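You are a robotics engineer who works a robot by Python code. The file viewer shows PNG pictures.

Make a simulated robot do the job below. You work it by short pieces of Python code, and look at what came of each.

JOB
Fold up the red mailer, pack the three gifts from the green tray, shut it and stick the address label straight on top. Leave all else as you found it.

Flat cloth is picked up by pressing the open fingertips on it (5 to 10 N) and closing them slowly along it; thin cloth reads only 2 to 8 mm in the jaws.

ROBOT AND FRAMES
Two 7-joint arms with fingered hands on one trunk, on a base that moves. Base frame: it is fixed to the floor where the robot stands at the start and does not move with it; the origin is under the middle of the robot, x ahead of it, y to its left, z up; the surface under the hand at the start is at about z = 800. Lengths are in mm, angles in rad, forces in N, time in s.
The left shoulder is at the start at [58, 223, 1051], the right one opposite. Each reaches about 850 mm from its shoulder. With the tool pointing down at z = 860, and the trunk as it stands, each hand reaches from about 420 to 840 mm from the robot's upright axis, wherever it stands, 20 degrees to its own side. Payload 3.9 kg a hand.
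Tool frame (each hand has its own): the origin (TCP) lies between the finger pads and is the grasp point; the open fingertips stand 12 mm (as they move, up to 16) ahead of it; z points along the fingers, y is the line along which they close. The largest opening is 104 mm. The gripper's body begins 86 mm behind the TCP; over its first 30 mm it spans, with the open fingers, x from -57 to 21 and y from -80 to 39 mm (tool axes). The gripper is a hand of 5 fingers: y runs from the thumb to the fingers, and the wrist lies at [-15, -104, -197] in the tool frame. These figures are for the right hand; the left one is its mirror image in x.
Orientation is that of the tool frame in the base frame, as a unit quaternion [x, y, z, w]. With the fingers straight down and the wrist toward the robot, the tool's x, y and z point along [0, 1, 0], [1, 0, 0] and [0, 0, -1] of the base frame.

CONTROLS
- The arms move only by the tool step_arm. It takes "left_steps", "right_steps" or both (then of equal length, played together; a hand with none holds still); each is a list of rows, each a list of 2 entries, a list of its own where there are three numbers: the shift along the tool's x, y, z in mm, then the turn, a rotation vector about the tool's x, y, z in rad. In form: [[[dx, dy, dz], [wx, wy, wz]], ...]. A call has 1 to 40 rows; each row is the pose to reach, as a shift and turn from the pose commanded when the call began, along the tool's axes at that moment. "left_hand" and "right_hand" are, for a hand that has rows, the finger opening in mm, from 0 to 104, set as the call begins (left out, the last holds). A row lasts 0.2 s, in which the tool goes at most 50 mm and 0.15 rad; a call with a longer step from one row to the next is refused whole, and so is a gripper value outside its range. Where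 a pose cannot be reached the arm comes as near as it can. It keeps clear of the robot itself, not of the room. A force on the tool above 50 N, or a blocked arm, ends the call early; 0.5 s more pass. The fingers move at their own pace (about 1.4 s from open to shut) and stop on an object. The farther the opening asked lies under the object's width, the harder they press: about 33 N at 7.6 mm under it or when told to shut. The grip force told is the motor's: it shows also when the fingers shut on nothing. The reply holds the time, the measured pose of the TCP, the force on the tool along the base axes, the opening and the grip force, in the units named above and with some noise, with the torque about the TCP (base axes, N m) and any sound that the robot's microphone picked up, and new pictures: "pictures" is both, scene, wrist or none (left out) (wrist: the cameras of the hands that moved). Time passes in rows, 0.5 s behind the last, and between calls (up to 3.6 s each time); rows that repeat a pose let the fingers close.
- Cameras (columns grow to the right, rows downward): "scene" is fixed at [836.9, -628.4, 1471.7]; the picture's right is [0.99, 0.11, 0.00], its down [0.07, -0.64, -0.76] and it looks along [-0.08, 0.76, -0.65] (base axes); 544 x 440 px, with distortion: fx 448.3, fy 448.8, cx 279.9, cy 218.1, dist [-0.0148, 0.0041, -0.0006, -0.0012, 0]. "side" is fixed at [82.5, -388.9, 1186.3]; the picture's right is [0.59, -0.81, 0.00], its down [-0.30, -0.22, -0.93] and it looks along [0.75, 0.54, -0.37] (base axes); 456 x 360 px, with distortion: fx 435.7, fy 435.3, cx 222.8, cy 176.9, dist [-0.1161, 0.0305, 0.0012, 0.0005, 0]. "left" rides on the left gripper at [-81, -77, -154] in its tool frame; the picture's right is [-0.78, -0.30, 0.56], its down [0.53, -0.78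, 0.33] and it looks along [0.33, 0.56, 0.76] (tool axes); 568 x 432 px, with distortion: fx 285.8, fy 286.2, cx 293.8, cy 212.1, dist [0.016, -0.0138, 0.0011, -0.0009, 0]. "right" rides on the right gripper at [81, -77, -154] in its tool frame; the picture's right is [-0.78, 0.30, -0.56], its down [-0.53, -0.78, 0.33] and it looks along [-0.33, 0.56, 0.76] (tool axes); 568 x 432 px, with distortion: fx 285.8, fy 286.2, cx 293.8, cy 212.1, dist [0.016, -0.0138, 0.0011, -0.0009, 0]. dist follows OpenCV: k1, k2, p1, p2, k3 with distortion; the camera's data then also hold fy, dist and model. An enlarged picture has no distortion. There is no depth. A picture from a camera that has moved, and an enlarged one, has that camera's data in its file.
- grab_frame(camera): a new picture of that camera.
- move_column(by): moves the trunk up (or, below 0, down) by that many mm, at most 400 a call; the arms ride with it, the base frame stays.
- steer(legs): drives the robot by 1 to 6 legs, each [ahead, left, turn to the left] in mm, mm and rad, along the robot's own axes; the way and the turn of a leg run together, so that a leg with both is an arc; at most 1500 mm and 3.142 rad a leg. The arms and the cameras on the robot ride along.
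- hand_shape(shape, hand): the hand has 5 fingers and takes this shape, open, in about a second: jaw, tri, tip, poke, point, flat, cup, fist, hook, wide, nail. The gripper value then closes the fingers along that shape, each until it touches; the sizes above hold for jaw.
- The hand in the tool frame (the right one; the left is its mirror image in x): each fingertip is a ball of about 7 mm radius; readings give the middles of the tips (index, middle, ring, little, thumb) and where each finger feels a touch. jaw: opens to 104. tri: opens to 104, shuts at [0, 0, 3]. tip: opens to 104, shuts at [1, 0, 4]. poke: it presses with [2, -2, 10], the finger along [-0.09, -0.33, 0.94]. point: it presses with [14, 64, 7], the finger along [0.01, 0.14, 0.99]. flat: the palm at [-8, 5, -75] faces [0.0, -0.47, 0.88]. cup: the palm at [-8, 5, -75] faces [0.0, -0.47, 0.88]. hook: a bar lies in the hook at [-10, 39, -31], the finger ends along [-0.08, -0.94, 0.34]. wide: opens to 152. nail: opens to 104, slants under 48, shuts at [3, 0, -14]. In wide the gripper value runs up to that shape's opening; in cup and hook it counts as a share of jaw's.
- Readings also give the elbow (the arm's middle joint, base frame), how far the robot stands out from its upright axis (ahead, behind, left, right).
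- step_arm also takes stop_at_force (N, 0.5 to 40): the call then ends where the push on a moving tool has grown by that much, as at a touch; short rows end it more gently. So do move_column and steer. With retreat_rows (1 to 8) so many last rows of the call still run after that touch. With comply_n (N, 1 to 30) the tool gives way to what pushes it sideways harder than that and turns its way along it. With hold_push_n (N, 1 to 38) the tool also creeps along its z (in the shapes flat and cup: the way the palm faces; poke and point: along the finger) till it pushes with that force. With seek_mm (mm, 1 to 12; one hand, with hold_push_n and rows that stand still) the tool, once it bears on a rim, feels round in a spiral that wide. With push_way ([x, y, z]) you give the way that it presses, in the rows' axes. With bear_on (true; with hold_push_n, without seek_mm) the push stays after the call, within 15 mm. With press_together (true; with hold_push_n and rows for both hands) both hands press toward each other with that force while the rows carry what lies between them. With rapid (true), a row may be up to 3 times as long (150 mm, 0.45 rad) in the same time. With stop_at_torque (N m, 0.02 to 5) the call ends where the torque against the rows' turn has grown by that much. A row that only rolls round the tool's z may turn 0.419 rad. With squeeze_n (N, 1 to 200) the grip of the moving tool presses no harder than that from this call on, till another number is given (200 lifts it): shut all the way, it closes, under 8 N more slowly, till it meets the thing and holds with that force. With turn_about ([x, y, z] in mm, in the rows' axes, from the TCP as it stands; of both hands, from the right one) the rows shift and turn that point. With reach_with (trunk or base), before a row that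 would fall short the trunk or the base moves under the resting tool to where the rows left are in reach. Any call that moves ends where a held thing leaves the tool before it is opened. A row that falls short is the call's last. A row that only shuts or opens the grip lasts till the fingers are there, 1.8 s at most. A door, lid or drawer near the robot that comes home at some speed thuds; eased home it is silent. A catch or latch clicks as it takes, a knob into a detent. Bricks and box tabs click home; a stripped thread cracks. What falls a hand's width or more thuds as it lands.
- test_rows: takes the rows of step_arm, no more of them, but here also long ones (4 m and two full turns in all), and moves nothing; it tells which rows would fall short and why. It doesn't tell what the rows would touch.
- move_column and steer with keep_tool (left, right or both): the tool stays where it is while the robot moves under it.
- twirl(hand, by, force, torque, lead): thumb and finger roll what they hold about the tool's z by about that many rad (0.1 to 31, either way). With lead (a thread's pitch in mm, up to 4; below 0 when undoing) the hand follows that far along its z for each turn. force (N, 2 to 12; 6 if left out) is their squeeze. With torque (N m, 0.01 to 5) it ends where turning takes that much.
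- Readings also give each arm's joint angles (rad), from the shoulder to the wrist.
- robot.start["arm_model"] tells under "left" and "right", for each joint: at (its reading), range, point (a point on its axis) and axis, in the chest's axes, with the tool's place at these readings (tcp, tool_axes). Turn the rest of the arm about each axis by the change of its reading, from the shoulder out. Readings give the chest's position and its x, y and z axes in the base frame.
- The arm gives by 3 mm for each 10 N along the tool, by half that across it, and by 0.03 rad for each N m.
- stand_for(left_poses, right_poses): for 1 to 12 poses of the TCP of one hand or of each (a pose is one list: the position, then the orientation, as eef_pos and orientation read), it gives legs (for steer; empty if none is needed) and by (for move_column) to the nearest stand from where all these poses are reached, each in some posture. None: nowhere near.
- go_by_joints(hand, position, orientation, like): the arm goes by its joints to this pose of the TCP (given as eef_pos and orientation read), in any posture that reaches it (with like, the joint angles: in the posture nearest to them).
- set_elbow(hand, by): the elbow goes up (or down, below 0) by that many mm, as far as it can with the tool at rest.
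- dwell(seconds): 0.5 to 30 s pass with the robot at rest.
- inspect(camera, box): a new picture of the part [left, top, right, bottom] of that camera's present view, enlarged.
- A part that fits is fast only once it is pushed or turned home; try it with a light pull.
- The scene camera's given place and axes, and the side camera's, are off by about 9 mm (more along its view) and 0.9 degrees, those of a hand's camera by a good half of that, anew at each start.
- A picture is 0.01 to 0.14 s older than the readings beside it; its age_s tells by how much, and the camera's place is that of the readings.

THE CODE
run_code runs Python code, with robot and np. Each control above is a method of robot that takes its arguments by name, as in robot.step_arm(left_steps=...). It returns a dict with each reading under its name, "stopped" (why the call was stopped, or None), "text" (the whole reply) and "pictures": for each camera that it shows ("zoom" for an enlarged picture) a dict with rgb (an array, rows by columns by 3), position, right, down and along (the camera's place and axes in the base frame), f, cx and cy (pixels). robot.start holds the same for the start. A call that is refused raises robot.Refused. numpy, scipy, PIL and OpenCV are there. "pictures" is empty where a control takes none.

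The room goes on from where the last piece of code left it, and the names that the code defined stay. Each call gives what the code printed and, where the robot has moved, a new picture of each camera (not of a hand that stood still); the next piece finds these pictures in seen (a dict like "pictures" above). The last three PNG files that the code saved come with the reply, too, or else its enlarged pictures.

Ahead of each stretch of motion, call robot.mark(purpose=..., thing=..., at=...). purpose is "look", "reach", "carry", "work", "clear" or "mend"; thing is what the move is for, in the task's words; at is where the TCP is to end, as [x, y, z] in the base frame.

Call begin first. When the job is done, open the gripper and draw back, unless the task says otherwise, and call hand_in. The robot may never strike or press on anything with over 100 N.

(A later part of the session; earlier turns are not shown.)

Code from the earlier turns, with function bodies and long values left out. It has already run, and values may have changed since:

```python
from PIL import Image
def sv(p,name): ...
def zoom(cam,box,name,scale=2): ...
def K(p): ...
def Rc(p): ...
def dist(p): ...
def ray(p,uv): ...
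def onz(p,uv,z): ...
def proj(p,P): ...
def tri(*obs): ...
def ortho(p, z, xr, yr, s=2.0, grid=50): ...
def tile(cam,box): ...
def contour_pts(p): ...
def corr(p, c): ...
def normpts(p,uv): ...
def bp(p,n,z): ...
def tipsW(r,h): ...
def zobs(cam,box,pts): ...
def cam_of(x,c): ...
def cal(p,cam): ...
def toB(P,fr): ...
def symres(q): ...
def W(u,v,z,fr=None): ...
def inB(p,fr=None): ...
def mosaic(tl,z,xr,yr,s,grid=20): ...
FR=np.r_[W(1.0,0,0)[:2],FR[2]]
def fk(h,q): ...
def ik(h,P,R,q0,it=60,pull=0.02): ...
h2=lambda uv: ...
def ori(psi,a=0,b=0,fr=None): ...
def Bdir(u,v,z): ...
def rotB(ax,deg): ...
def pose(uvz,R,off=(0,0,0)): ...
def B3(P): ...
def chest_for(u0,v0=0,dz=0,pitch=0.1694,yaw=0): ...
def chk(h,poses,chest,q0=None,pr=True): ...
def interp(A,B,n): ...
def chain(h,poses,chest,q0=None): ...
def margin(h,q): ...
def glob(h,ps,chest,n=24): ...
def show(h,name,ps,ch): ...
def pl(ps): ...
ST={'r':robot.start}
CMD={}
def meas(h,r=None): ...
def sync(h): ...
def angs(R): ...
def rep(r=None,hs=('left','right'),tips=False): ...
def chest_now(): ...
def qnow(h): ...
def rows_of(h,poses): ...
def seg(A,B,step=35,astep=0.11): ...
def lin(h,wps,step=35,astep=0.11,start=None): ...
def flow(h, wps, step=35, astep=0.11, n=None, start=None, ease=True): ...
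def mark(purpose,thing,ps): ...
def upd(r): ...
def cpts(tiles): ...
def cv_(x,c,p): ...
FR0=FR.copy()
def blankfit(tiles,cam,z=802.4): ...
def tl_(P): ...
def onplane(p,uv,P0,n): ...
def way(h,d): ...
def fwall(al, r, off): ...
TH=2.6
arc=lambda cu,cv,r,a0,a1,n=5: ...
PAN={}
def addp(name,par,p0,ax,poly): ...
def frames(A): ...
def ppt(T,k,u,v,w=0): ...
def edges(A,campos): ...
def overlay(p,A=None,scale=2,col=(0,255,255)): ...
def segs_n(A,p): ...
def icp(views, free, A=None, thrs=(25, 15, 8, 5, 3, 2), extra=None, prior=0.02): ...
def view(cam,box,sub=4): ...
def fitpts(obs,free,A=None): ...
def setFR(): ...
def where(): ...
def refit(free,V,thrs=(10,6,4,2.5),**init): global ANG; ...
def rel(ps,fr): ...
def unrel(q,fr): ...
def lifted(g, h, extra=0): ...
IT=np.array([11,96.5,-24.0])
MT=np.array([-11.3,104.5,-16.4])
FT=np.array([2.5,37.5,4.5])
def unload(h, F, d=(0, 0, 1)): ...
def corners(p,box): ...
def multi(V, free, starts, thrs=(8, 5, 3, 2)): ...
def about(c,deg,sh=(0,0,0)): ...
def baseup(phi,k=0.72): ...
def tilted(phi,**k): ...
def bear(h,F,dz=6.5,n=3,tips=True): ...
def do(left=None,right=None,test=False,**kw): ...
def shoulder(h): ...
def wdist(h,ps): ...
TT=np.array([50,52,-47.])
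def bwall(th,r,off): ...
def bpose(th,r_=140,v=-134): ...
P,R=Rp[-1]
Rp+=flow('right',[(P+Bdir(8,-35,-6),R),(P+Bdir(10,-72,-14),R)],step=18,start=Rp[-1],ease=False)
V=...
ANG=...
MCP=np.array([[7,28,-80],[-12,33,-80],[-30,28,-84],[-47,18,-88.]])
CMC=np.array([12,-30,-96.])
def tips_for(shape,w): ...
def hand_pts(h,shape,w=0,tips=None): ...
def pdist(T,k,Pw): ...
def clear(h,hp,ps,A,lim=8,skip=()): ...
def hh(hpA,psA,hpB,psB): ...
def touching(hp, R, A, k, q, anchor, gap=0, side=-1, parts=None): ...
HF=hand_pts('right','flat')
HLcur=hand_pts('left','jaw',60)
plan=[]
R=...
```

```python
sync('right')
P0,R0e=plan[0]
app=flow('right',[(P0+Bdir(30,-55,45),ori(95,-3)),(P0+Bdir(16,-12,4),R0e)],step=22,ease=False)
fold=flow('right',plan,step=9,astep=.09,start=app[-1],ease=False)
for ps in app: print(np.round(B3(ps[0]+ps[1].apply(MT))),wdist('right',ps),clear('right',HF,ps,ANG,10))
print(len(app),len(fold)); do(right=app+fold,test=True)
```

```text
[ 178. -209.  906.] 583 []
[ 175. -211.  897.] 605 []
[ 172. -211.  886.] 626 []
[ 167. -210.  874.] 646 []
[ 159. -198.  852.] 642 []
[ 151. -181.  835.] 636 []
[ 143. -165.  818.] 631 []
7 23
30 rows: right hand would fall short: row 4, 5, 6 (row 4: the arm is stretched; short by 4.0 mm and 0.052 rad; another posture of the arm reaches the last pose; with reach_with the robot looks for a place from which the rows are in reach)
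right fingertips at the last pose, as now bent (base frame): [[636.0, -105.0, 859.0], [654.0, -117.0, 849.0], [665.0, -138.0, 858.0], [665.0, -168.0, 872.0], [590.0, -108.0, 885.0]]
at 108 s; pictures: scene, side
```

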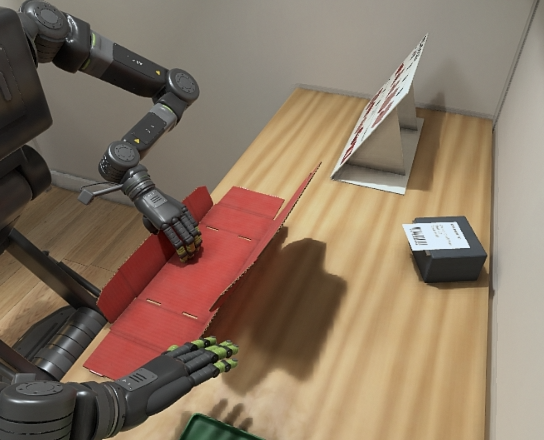

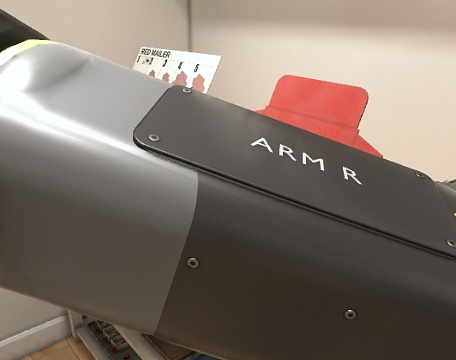

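```python
plan=[]
for be,th,psi,a,fa in [(0,62,92,5,0),(15,68,94,5,0),(30,70,95,5,0),(45,69,95,5,0),(60,67,93,5,.1),(75,65,88,5,.3),(90,62,82,5,.6),(105,58,75,5,.85),(120,55,68,5,1),(132,52,62,5,1),(142,50,58,5,1)]:
    A=dict(ANG,ebR=be,back=th); R=ori(psi,a); plan.append(touching(HF,R,A,'ebR',(76.3+33,-117.3-47),IT*(1-fa)+MT*fa,parts=['index','middle','ring']))
P0,R0e=plan[0]
app=flow('right',[(P0+Bdir(14,-55,40),ori(87,0)),(P0+Bdir(9,-14,4),R0e)],step=22,ease=False)
fold=flow('right',plan,step=9,astep=.09,start=app[-1],ease=False)
for ps in app: print(np.round(B3(ps[0]+ps[1].apply(MT))),wdist('right',ps),clear('right',HF,ps,ANG,10))
mark('work','red mailer, fold the right back ear in',fold[-1])
r=do(right=app+fold+[fold[-1]]*2); rep(tips=True)
V=[view('scene',[130,130,350,320]),view('scene',[100,260,300,400]),view('left',[200,0,568,300]),view('right',[0,0,400,432])]
ANG=multi(V,['back','ebR'],[dict(back=b,ebR=e) for b in (48,54,60) for e in (120,135)],thrs=(10,6,4,3))
refit(['back','ebR','lid'],V,thrs=(3,2))
Image.fromarray(overlay(cal(tile('scene',[100,150,380,420]),'scene'))).save('a.png')
Image.fromarray(overlay(cal(seen['right'] if 0 else robot.grab_frame(camera='right')['pictures']['right'],'right'))).save('b.png')
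```

```text
[ 171. -211.  902.] 569 []
[ 165. -214.  890.] 580 []
[ 160. -214.  877.] 592 []
[ 155. -213.  862.] 606 []
[ 148. -202.  843.] 605 []
[ 144. -186.  829.] 605 []
[ 141. -170.  816.] 605 ['table-middle 10']
r t 115.5 tcp [   4.2 -169.2  840.6] ang [58.1  4.6 -0.2] F [-0.6 -0.7  0.2] w 96.2 g 0.0 q [1.18, 0.85, -1.4, 1.84, 1.25, -0.93, 0.02]
   > left_mean force: [-1.58, 0.96, 19.34]
   > left_still pressing with: 20
   > left_touch: [-, [10.0, 37.1, 11.8], -, -, -]
   > right_mean force: [-0.5, -0.18, 0.76]
   > right_touch: [-, [-15.6, 113.8, -17.8], -, -, -]
   > right joints allow a turn about the tool's z of: [2.793, -2.967]
l t 115.5 tcp [-76.2  15.9 803.2] ang [-16.3 -18.4   0.1] F [-2.8  1.4 19. ] w 61.2 g 0.1 q [0.78, 0.71, -1.51, 2.22, -0.16, -1.23, 1.34]
   tips [[-43.0, 0.3, 811.4], [-38.6, 16.1, 811.3], [-33.9, 32.7, 815.4], [-32.3, 47.3, 827.1], [-109.8, 26.5, 788.0]]
r t 115.5 tcp [   4.2 -169.2  840.6] ang [58.1  4.6 -0.2] F [-0.6 -0.7  0.2] w 96.2 g 0.0 q [1.18, 0.85, -1.4, 1.84, 1.25, -0.93, 0.02]
   tips [[45.5, -79.8, 857.6], [70.2, -83.7, 852.0], [84.5, -102.3, 856.2], [92.2, -131.9, 870.7], [0.9, -96.5, 882.2]]
   > left_mean force: [-1.58, 0.96, 19.34]
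   > left_still pressing with: 20
   > left_touch: [-, [10.0, 37.1, 11.8], -, -, -]
   > right_mean force: [-0.5, -0.18, 0.76]
   > right_touch: [-, [-15.6, 113.8, -17.8], -, -, -]
   > right joints allow a turn about the tool's z of: [2.793, -2.967]
fit: {'back': 50.0, 'ebR': 142.2, 'lid': 0.4} pts [334, 183, 204, 138] rms 0.86
blank in start frame [-39.9  34.2] turn -2.5
at 115 s; pictures: scene, right, side, a.png, b.png
```

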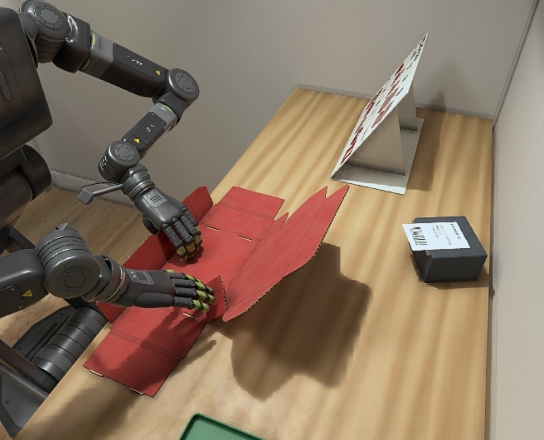

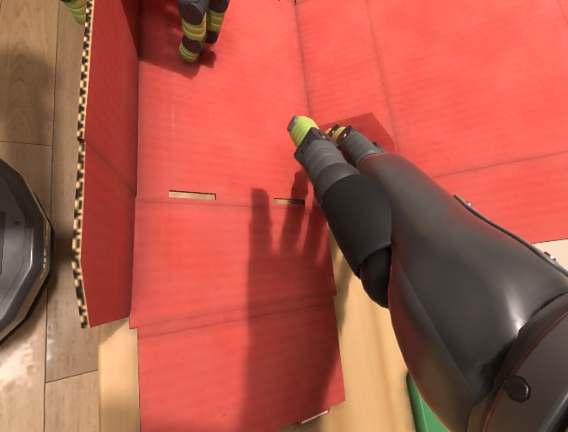

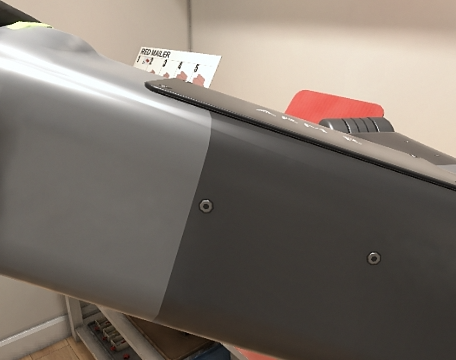

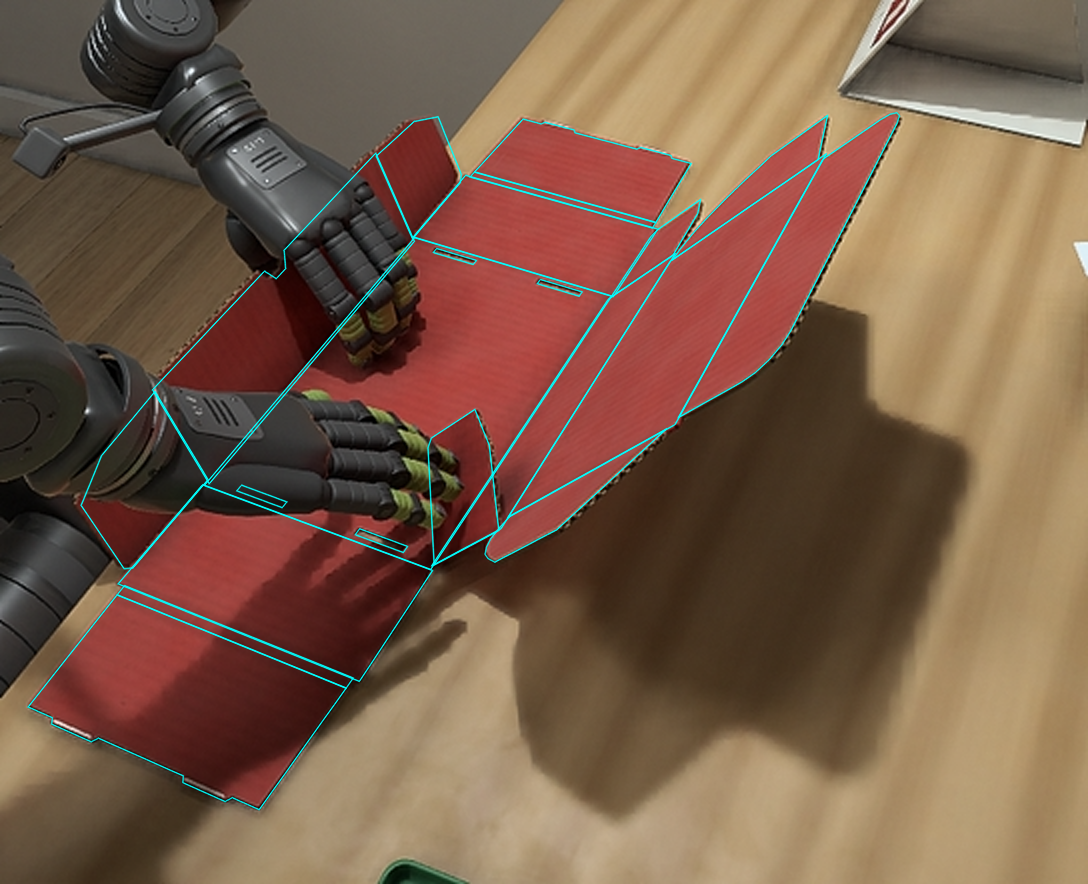

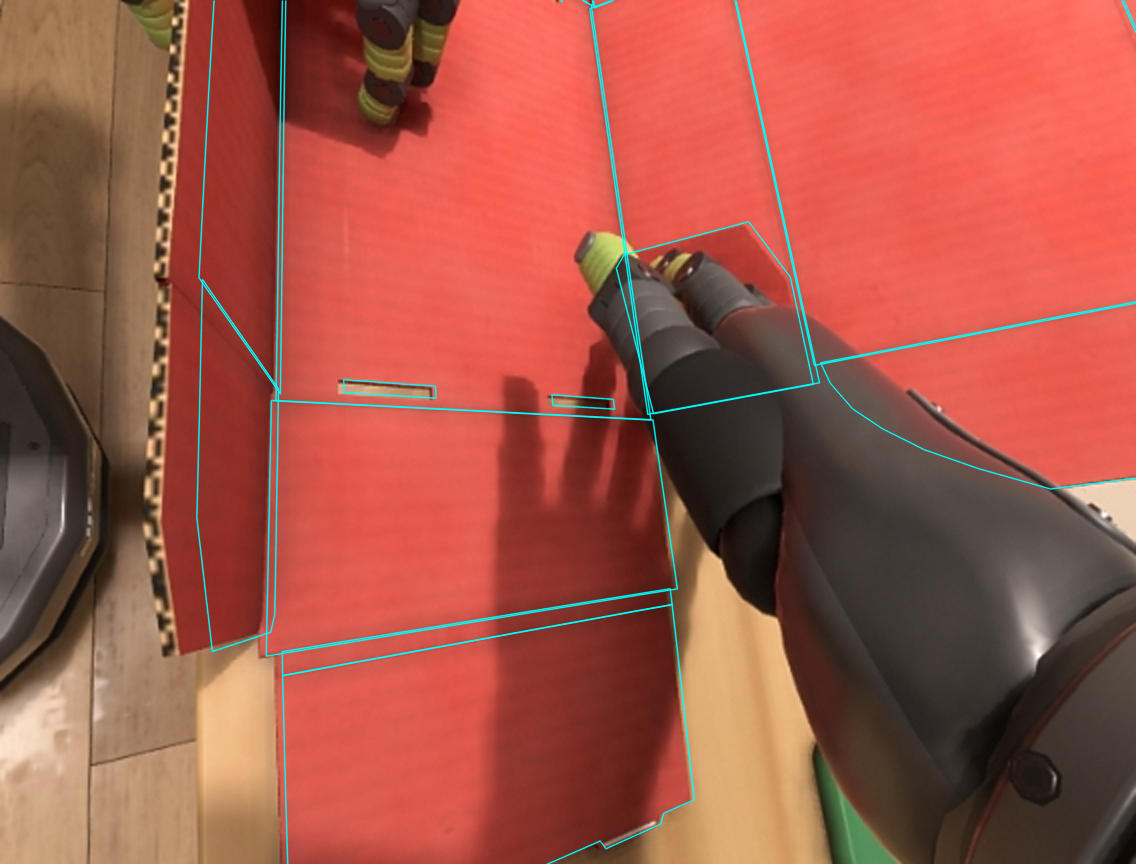

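```python
import inspect as _i
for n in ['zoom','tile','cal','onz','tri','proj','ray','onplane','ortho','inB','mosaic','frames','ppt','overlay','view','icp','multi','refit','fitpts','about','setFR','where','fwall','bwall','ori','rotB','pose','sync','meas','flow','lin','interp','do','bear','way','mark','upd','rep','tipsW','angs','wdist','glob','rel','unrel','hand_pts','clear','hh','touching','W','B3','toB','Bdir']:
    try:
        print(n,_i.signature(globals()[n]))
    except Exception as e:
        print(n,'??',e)
print(ANG)
print(FR,FR0)
print(PAN)
print(len(plan),type(plan[0]),plan[0])
print(CMD)
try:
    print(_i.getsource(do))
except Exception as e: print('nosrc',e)
p=robot.grab_frame(camera='scene')
print(p.keys())
print(p['text'])
```

```text
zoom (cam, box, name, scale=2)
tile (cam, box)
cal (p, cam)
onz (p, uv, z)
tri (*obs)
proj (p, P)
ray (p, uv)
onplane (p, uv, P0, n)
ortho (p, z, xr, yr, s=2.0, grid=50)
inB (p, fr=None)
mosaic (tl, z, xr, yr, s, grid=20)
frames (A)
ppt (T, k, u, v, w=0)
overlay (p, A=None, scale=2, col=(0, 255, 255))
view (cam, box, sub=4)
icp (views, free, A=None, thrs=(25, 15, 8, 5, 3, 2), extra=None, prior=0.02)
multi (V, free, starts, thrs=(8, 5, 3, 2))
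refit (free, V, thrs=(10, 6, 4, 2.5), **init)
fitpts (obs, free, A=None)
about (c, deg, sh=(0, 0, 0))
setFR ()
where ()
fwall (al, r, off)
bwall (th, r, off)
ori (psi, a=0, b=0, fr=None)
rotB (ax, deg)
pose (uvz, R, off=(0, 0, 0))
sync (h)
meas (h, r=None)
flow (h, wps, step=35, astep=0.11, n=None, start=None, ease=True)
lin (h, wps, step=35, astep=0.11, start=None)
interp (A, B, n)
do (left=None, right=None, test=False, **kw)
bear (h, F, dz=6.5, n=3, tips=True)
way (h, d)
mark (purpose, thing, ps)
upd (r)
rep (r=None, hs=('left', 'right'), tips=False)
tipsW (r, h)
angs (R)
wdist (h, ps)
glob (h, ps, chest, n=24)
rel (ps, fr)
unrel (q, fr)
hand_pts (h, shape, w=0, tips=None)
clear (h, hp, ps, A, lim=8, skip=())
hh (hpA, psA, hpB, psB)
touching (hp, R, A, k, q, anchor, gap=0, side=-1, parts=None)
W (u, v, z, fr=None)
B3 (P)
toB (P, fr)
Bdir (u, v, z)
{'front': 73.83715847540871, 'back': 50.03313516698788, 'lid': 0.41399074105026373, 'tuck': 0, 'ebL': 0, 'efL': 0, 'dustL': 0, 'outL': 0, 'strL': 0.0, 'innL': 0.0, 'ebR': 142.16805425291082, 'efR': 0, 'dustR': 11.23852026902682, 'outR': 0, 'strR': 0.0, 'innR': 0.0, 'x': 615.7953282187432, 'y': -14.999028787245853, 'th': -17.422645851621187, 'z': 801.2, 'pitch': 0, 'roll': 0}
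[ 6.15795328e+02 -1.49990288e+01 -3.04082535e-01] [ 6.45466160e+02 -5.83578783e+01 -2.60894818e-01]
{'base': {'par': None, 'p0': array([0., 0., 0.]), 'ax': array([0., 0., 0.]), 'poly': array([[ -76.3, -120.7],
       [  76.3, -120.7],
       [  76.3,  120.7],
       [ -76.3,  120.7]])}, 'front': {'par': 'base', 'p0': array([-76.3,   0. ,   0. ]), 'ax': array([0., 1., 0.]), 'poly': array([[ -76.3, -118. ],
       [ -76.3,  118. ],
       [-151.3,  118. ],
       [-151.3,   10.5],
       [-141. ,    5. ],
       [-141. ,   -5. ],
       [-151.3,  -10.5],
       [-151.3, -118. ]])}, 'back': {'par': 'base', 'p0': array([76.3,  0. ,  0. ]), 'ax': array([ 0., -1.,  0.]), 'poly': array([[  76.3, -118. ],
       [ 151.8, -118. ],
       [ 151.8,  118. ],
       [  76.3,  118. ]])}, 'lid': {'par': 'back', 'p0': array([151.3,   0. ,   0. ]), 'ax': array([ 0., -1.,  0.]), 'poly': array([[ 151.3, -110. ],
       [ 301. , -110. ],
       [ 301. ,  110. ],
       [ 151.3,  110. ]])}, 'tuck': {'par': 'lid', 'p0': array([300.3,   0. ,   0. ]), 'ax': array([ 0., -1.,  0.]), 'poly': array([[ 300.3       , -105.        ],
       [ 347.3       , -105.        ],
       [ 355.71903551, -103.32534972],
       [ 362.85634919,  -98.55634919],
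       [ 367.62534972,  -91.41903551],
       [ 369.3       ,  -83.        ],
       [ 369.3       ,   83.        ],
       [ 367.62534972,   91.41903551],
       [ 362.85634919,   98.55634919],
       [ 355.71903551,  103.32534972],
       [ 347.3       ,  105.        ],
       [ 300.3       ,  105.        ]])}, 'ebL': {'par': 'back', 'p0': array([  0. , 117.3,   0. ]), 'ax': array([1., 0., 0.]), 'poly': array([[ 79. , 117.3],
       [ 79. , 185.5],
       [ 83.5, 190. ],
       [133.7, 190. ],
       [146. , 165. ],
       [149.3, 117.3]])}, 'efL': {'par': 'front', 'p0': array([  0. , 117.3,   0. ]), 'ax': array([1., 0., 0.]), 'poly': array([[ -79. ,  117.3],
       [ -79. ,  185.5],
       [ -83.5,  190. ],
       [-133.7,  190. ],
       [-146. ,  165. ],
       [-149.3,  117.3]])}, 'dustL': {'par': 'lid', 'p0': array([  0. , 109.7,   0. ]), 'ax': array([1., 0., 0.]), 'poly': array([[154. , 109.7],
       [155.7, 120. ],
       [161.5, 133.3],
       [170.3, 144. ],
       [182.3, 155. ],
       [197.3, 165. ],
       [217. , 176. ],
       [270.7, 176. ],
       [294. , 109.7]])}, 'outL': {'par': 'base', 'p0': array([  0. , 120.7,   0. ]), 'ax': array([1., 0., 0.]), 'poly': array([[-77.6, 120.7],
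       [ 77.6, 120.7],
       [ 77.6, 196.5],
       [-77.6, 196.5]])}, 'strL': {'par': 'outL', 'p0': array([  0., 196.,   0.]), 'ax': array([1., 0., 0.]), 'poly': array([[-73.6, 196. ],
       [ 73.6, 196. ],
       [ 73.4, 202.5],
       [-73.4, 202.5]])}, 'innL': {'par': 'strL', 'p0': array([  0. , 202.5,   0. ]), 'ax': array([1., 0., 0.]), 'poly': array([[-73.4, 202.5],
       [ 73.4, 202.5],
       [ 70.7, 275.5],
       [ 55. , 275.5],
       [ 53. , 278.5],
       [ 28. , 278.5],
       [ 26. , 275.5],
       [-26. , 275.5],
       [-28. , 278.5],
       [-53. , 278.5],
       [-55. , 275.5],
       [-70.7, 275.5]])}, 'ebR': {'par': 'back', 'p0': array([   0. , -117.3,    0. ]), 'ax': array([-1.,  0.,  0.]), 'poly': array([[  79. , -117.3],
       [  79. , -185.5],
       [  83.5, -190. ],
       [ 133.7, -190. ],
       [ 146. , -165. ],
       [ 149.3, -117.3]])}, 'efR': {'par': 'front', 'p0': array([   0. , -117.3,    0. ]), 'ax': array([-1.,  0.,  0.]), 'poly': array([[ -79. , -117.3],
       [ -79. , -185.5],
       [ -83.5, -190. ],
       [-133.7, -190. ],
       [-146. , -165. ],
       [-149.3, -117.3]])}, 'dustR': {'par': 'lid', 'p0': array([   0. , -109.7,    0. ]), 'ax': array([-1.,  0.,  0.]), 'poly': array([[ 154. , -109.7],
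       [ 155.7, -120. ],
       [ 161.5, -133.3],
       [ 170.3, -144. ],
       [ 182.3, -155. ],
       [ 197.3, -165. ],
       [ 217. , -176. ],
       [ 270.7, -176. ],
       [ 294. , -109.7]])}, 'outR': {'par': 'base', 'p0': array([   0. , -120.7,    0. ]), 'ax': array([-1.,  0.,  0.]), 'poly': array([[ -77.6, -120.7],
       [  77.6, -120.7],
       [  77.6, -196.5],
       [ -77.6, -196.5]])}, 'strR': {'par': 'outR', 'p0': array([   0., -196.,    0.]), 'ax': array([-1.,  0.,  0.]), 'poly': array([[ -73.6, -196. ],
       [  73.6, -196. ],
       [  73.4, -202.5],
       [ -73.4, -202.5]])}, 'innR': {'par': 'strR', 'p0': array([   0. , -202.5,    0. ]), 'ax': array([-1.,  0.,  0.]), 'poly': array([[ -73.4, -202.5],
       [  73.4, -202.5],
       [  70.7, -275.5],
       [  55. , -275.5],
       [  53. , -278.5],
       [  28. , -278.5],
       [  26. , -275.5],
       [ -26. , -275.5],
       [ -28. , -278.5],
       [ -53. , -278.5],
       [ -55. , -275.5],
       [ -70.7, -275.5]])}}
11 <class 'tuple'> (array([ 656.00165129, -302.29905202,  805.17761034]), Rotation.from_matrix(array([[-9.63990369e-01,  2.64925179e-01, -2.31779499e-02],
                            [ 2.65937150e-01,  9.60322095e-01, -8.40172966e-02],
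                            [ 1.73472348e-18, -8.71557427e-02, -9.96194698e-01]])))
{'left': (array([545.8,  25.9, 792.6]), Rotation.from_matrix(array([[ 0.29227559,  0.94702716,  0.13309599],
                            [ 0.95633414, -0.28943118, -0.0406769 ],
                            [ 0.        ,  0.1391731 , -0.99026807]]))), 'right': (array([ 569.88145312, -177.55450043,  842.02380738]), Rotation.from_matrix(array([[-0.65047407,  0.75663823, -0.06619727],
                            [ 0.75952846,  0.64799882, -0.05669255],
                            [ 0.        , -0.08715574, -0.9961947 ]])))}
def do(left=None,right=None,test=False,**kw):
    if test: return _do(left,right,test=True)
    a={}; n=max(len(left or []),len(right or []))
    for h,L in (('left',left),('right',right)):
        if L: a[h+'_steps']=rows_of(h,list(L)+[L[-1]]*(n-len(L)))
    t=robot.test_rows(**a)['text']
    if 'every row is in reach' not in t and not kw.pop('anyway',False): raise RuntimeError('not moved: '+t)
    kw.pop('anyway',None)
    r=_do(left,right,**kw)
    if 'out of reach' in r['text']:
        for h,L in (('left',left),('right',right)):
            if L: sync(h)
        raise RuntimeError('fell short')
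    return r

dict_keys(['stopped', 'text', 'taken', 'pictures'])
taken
at 115 s; pictures: none, as the robot has not moved
```

```python
from PIL import Image
ps=robot.grab_frame(camera='scene')['pictures']['scene']
Image.fromarray(ps['rgb']).resize((1088,880),Image.LANCZOS).save('a.png')
pl=robot.grab_frame(camera='left')['pictures']['left']
Image.fromarray(pl['rgb']).resize((1136,864),Image.LANCZOS).save('b.png')
pr=robot.grab_frame(camera='right')['pictures']['right']
Image.fromarray(pr['rgb']).resize((1136,864),Image.LANCZOS).save('c.png')
for q in plan: print(np.round(B3(q[0]),1), angs(q[1]))
```

```text
[ 124.4 -262.1  805.2] [92.  5.  0.]
[ 103.8 -262.4  817.4] [94.  5.  0.]
[  91.4 -258.8  822.4] [95.  5. -0.]
[  81.8 -253.   826.4] [95.  5. -0.]
[  69.5 -246.3  831.2] [93.  5.  0.]
[  51.9 -238.4  836.3] [88.  5.  0.]
[  33.7 -228.8  841.9] [82.  5.  0.]
[  18.5 -213.2  846.1] [75.  5.  0.]
[   8.4 -194.7  846.8] [68.  5. -0.]
[   5.2 -179.9  844.9] [62.  5.  0.]
[   4.9 -168.8  842. ] [58.  5.  0.]
at 115 s; pictures: a.png, b.png, c.png
```

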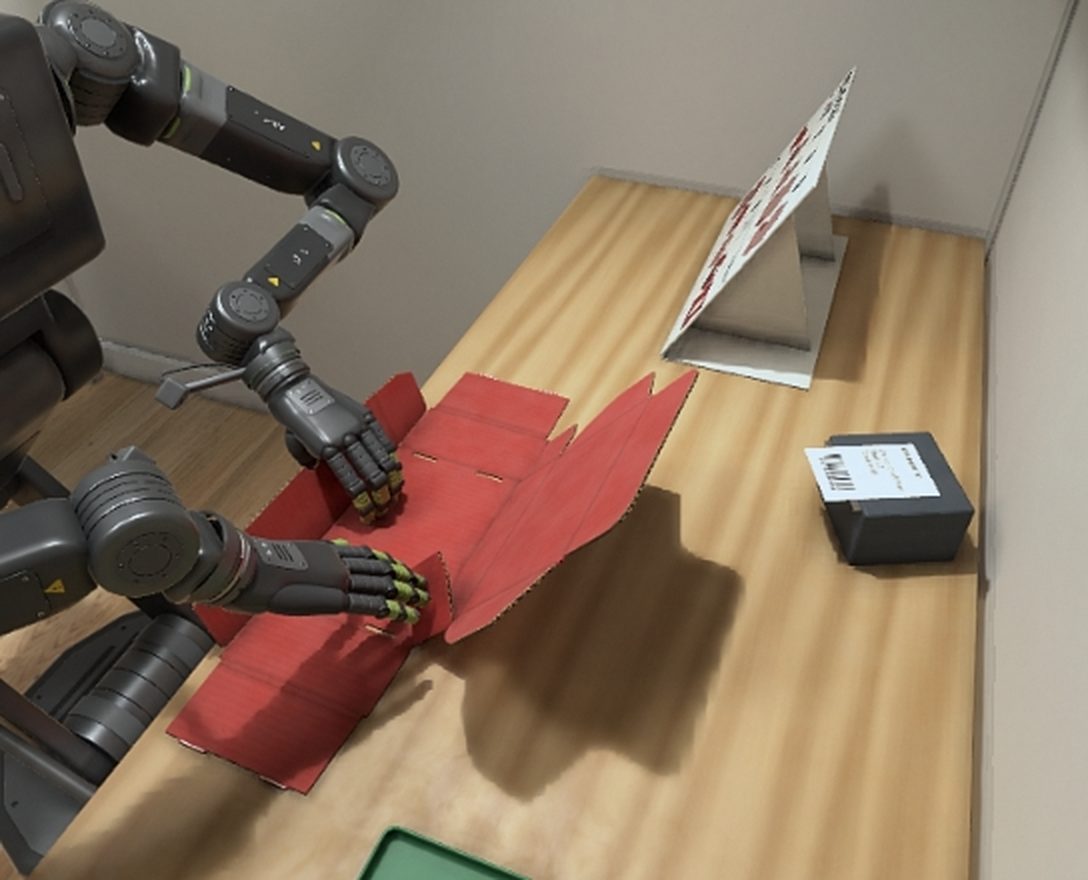

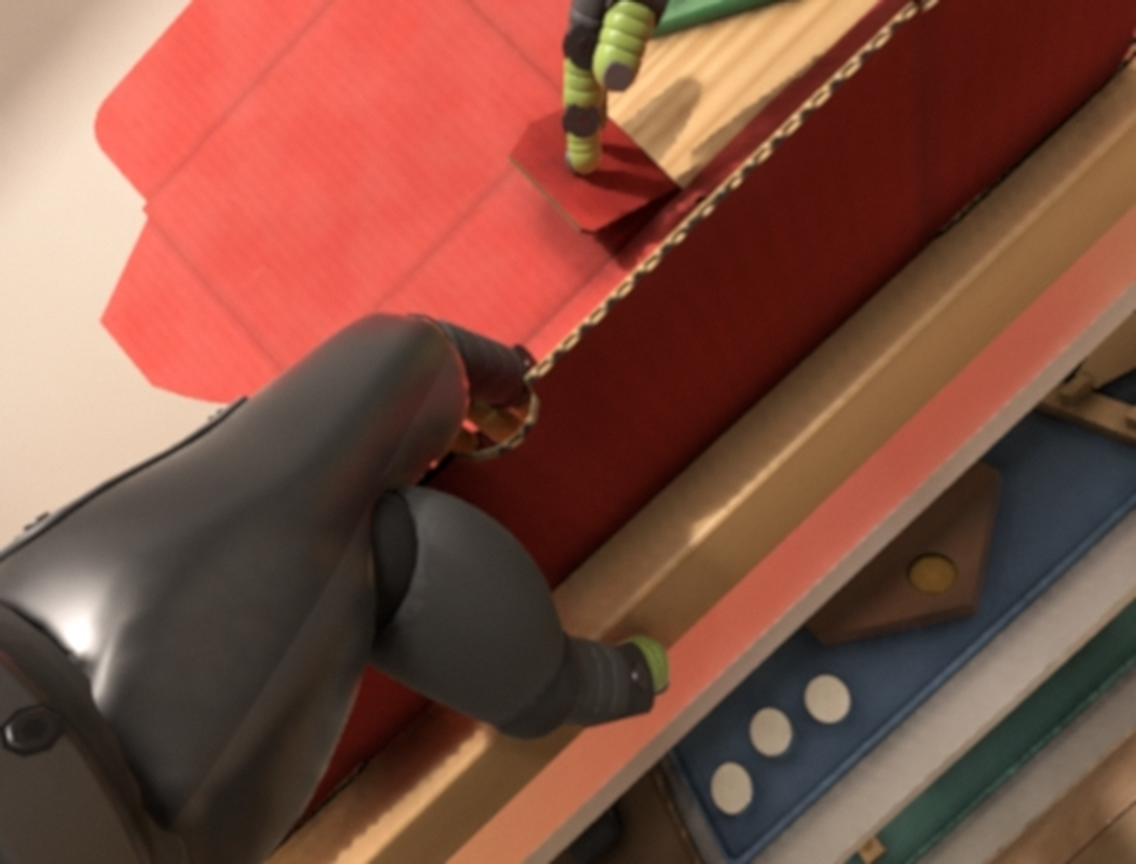

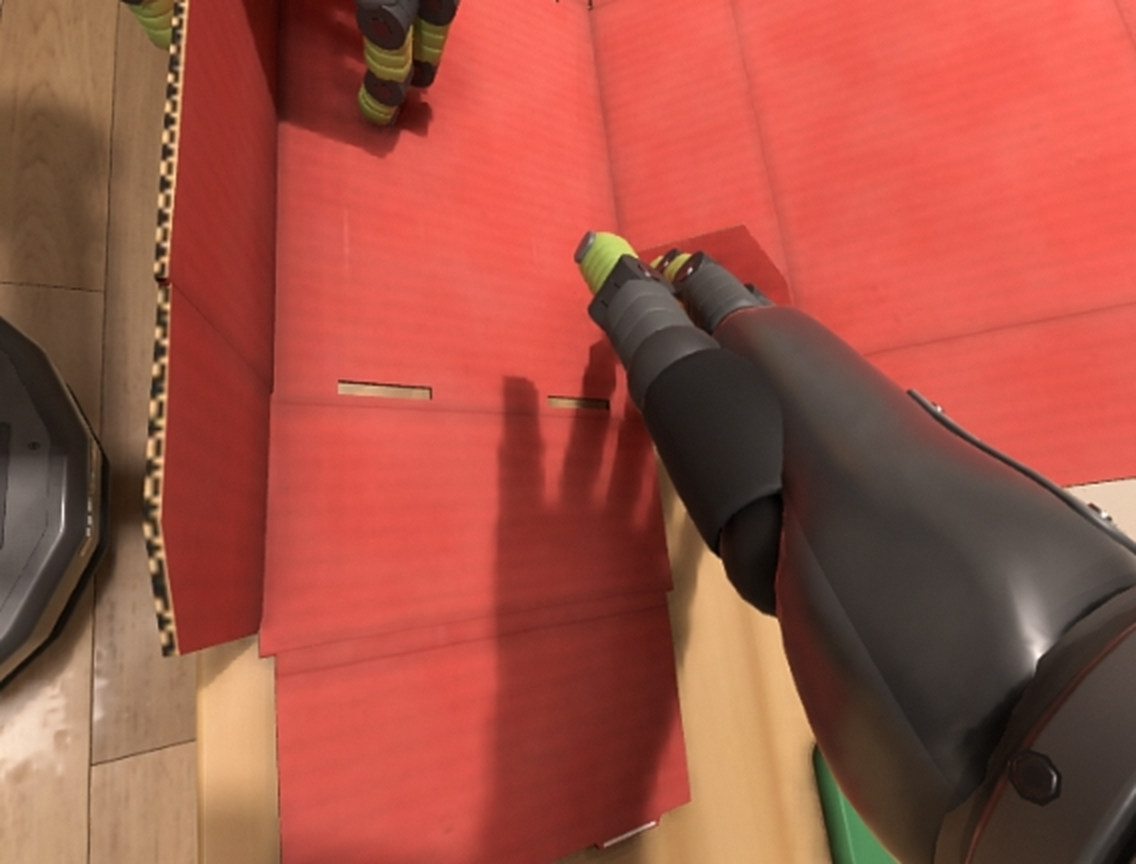

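```python
print(MCP,CMC,IT,MT,TT,FT)
rep(tips=True)
print(ST['r']['text'])
```

```text
[[  7.  28. -80.]
 [-12.  33. -80.]
 [-30.  28. -84.]
 [-47.  18. -88.]] [ 12. -30. -96.] [ 11.   96.5 -24. ] [-11.3 104.5 -16.4] [ 50.  52. -47.] [ 2.5 37.5  4.5]
l t 115.5 tcp [-76.2  15.9 803.2] ang [-16.3 -18.4   0.1] F [-2.8  1.4 19. ] w 61.2 g 0.1 q [0.78, 0.71, -1.51, 2.22, -0.16, -1.23, 1.34]
   tips [[-43.0, 0.3, 811.4], [-38.6, 16.1, 811.3], [-33.9, 32.7, 815.4], [-32.3, 47.3, 827.1], [-109.8, 26.5, 788.0]]
r t 115.5 tcp [   4.2 -169.2  840.6] ang [58.1  4.6 -0.2] F [-0.6 -0.7  0.2] w 96.2 g 0.0 q [1.18, 0.85, -1.4, 1.84, 1.25, -0.93, 0.02]
   tips [[45.5, -79.8, 857.6], [70.2, -83.7, 852.0], [84.5, -102.3, 856.2], [92.2, -131.9, 870.7], [0.9, -96.5, 882.2]]
   > left_mean force: [-1.58, 0.96, 19.34]
   > left_still pressing with: 20
   > left_touch: [-, [10.0, 37.1, 11.8], -, -, -]
   > right_mean force: [-0.5, -0.18, 0.76]
   > right_touch: [-, [-15.6, 113.8, -17.8], -, -, -]
   > right joints allow a turn about the tool's z of: [2.793, -2.967]
t: 115.5
left_eef_pos: [547.9, 23.0, 803.2]
left_orientation: [0.87, 0.465, 0.076, 0.141]
left_force: [-2.2, 2.2, 19.0]
left_mean force: [-1.58, 0.96, 19.34]
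left_still pressing with: 20
left_moment: [-0.23, -0.73, 0.03]
left_gripper_width: 61.2
left_grip_force: 0.1
left_shape: jaw
left_fingertips: [[-5.7, 36.9, 3.7], [10.7, 36.7, 3.7], [28.0, 37.8, -0.2], [42.5, 39.1, -12.1], [0.7, -38.3, 3.3]]
left_touch: [-, [10.0, 37.1, 11.8], -, -, -]
left_joint angles: [0.775, 0.709, -1.51, 2.218, -0.161, -1.23, 1.342]
left_elbow: [463.4, 426.9, 971.4]
right_eef_pos: [569.1, -177.7, 840.6]
right_orientation: [0.417, 0.908, -0.037, -0.015]
right_force: [-0.8, -0.5, 0.2]
right_mean force: [-0.5, -0.18, 0.76]
right_moment: [0.01, -0.05, 0.0]
right_gripper_width: 96.2
right_grip_force: 0.0
right_shape: flat
right_fingertips: [[12.1, 96.1, -24.8], [-10.9, 106.3, -19.9], [-32.9, 97.7, -23.3], [-55.1, 75.6, -36.0], [41.1, 56.5, -46.4]]
right_touch: [-, [-15.6, 113.8, -17.8], -, -, -]
right_joint angles: [1.185, 0.846, -1.403, 1.84, 1.25, -0.93, 0.016]
right_elbow: [271.6, -431.1, 1073.9]
right joints allow a turn about the tool's z of: [2.793, -2.967]
trunk travel left (down, up): [-285.0, 107.0]
robot x, y, heading: [163.3, 67.6, -0.259]
stands out: [554.0, 377.0, 485.0, 526.0]
chest position: [146.2, 72.6, 1169.4]
chest axes: [[0.9659, -0.2556, -0.0415], [0.2559, 0.9667, 0.0005], [0.04, -0.0111, 0.9991]]
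at 115 s; pictures: none, as the robot has not moved
```

```python
HF=hand_pts('right','flat')
for i,q in enumerate(plan): print(i,np.round(B3(q[0]+q[1].apply(MT)),1))
Arest=dict(ANG,back=62,ebR=75,front=73)
rel1=flow('right',[plan[9],plan[8],plan[7],plan[6],pose((28,-175,872),(72,4),MT),pose((-75,-215,905),(35,4))],step=34,astep=.12)
for q in rel1: print(np.round(B3(q[0]+q[1].apply(MT)),0),angs(q[1]),clear('right',HF,q,Arest,lim=6),wdist('right',q))
do(right=rel1,test=True)
HJ=hand_pts('right','jaw',16); HL=hand_pts('left','jaw',60)
pl_=meas('left')
sw=[]
for be,al,psi,gap in [(0,73,18,12),(3,82,18,0),(20,85,18,0),(40,84,18,0),(60,80,16,0),(80,75,14,0),(100,70,12,0),(120,66,10,0),(140,62,10,0)]:
    A=dict(Arest,efR=be,front=al)
    R=ori(psi,5)
    anc=np.array([6,15,3.7]) if be<70 else (np.array([3,0,3.]) if be<110 else np.array([0,-16,2.7]))
    q=touching(HJ,R,A,'efR',(-76.3-42,-117.3-50),anc,gap=gap)
    sw.append(q)
    print(be,np.round(B3(q[0]),1),clear('right',HJ,q,A,lim=10),hh(HJ,q,HL,pl_),wdist('right',q))
```

```text
0 [ 132.  -156.2  812.4]
1 [ 107.7 -156.3  824.6]
2 [  93.5 -152.7  829.6]
3 [  83.8 -146.8  833.7]
4 [  75.2 -140.3  838.4]
5 [  66.9 -133.3  843.6]
6 [  59.5 -125.9  849.1]
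7 [  56.7 -114.2  853.3]
8 [  58.5 -101.1  854. ]
9 [ 64.7 -92.  852.1]
10 [ 70.4 -85.3 849.3]
[ 66. -91. 852.] [61.3  5.   0. ] ['ebR-ring -10(145,-164,in)'] 421
[  59. -101.  854.] [67.8  5.   0. ] ['ebR-ring -9(135,-157,out)'] 432
[  57. -113.  853.] [74.4  5.   0. ] ['ebR-middle -9(131,-176,out)'] 451
[  61. -124.  849.] [81.  5.  0.] ['ebR-middle -9(115,-157,out)'] 478
[  52. -149.  856.] [77.9  4.6 -0. ] [] 460
[  34. -170.  867.] [74.1  4.2 -0. ] [] 432
[  25. -178.  877.] [67.8  4.   0. ] [] 402
[  21. -183.  886.] [61.3  4.   0. ] [] 375
[  17. -186.  894.] [54.7  4.   0. ] [] 350
[  15. -186.  901.] [48.1  4.   0. ] [] 327
[  15. -179.  908.] [41.6  4.   0. ] [] 307
[  17. -169.  912.] [37.  4.  0.] [] 296
[  18. -164.  914.] [35.  4. -0.] [] 292
13 rows: every row is in reach
right fingertips at the last pose, as now bent (base frame): [[568.0, -157.0, 924.0], [584.0, -176.0, 918.0], [583.0, -199.0, 923.0], [570.0, -226.0, 936.0], [523.0, -140.0, 949.0]]
0 [-151.  -177.5  831. ] [] cam-cam 65 245
3 [-120.8 -179.   844. ] ['efR-middle 0(-145,-180,out)'] cam-cam 74 264
20 [ -97.5 -182.7  847.6] ['efR-index 0(-147,-168,out)'] cam-cam 83 282
40 [ -77.8 -180.1  849.5] ['efR-index 0(-147,-173,out)'] cam-cam 90 299
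60 [ -62.8 -168.7  853.4] ['efR-index 0(-141,-177,out)'] cam-cam 91 313
80 [ -42.5 -151.4  856.5] ['efR-index 0(-135,-193,out)'] cam-cam 97 335
100 [ -41.5 -123.8  861.2] ['efR-index 0(-124,-191,out)'] cam-cam 94 343
120 [-33.6 -97.7 860.4] ['efR-thumb -0(-118,-167,out)'] index-index 82 360
140 [-45.3 -82.3 858.1] ['efR-thumb -0(-118,-167,out)'] index-index 64 358
at 115 s; pictures: scene, side
```

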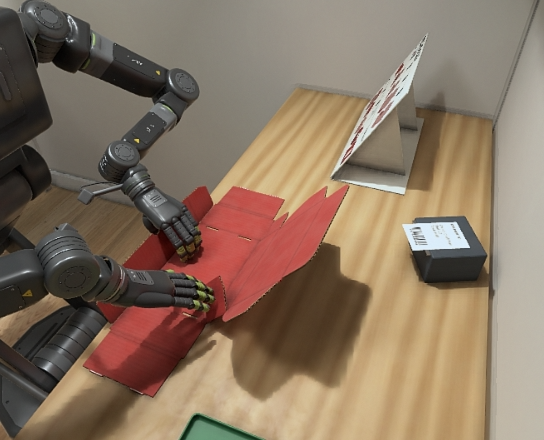

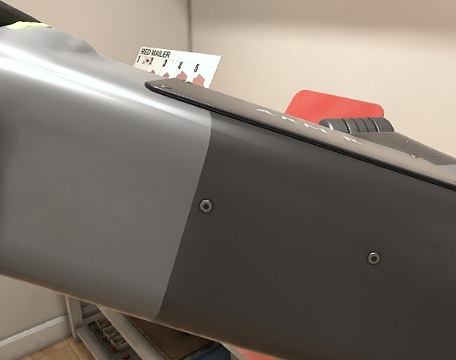

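```python
rel1=flow('right',[plan[9],plan[8],plan[7],plan[6],pose((32,-168,868),(74,5),MT),pose((-112,-215,893),(30,16))],step=36,astep=.13)
for q in rel1[4:]: print(np.round(B3(q[0]+q[1].apply(MT)),0),angs(q[1]),clear('right',HF,q,Arest,lim=10),wdist('right',q))
HJ104=hand_pts('right','jaw',104)
print(clear('right',HJ104,rel1[-1],Arest,lim=25))
mark('clear','right back ear of the mailer',rel1[-1])
r=do(right=rel1)
r=upd(robot.hand_shape(shape='jaw',hand='right')); rep(tips=True)
```

```text
[  52. -148.  856.] [78.3  5.   0. ] ['ebR-index 7(108,-195,out)'] 461
[  34. -167.  867.] [74.6  5.   0. ] [] 432
[  25. -172.  872.] [68.3  6.4  0.5] [] 404
[  17. -177.  875.] [62.   8.   0.9] [] 379
[  10. -182.  878.] [55.7  9.6  1.1] [] 356
[   3. -184.  880.] [49.3 11.2  1.1] [] 334
[  -4. -185.  881.] [42.9 12.9  0.9] [] 315
[ -10. -181.  881.] [36.5 14.5  0.5] [] 300
[ -14. -175.  881.] [32.  15.5  0.2] [] 292
[ -15. -172.  880.] [30. 16.  0.] [] 289
['efR-index 22(-142,-181,in)']
r t 118.8 tcp [-114.3 -215.3  893.8] ang [29.8 15.7  0.1] F [-0.  -0.5  0.1] w 96.2 g 0.1 q [1.26, 1.03, -1.4, 2.34, 1.08, -1.35, 0.84]
   > left_still pressing with: 20
   > left_touch: [-, [9.8, 36.8, 11.8], -, -, -]
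   > right joints allow a turn about the tool's z of: [2.443, -3.84]
l t 119.7 tcp [-76.1  15.7 802.9] ang [-16.3 -18.4   0.1] F [-0.5  0.4 19.1] w 61.6 g 0.1 q [0.78, 0.71, -1.51, 2.22, -0.16, -1.23, 1.34]
   tips [[-43.0, 0.1, 811.1], [-38.6, 15.9, 811.0], [-33.9, 32.5, 815.1], [-32.2, 47.2, 826.8], [-109.8, 26.3, 787.7]]
r t 119.7 tcp [-114.5 -215.7  893.5] ang [30.  15.7  0.1] F [ 0.6 -0.  -0.1] w 100.1 g 0.0 q [1.26, 1.03, -1.4, 2.34, 1.08, -1.35, 0.84]
   tips [[-69.3, -182.2, 874.1], [-60.2, -196.6, 873.3], [-44.9, -207.5, 876.8], [-35.9, -222.3, 898.2], [-162.3, -236.0, 904.7]]
   > left_still pressing with: 20
   > left_touch: [-, [9.8, 37.3, 11.3], -, -, -]
at 120 s; pictures: scene, right, side
```

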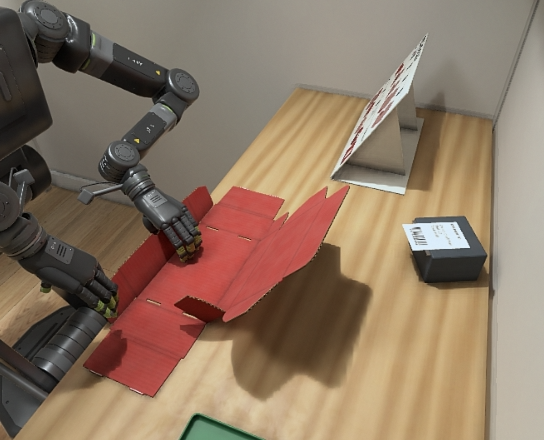

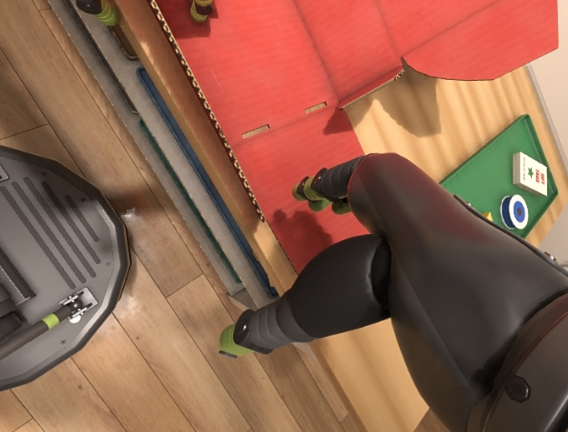

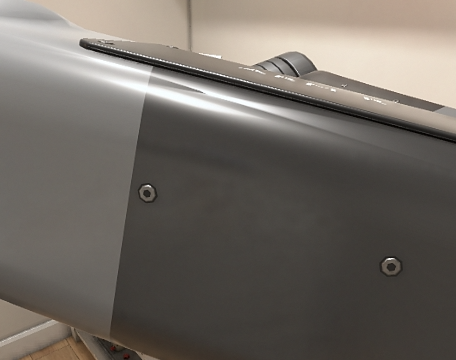

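```python
V=[view('scene',[70,180,370,410]),view('right',[130,0,450,240])]
A=multi(V,['x','y','th','front','back','ebR','dustR','lid'],[dict(back=62,ebR=e,front=73) for e in (65,75,85)])
refit(['x','y','th','front','back','ebR','dustR','lid','efR'],V,**A)
GIFT2=cal(zoom('right',[430,105,568,250],'b.png'),'right')
Image.fromarray(overlay(V[0][0])).save('a.png')
Image.fromarray(overlay(V[1][0])).save('c.png')
```

```text
fit: {'x': 614.7, 'y': -14.6, 'th': -17.3, 'front': 72.5, 'back': 49.8, 'ebR': 76.0, 'dustR': 1.7, 'lid': 15.9, 'efR': -1.4} pts [257, 248] rms 1.04
blank in start frame [-41.1  34.4] turn -2.3
at 120 s; pictures: b.png, a.png, c.png
```

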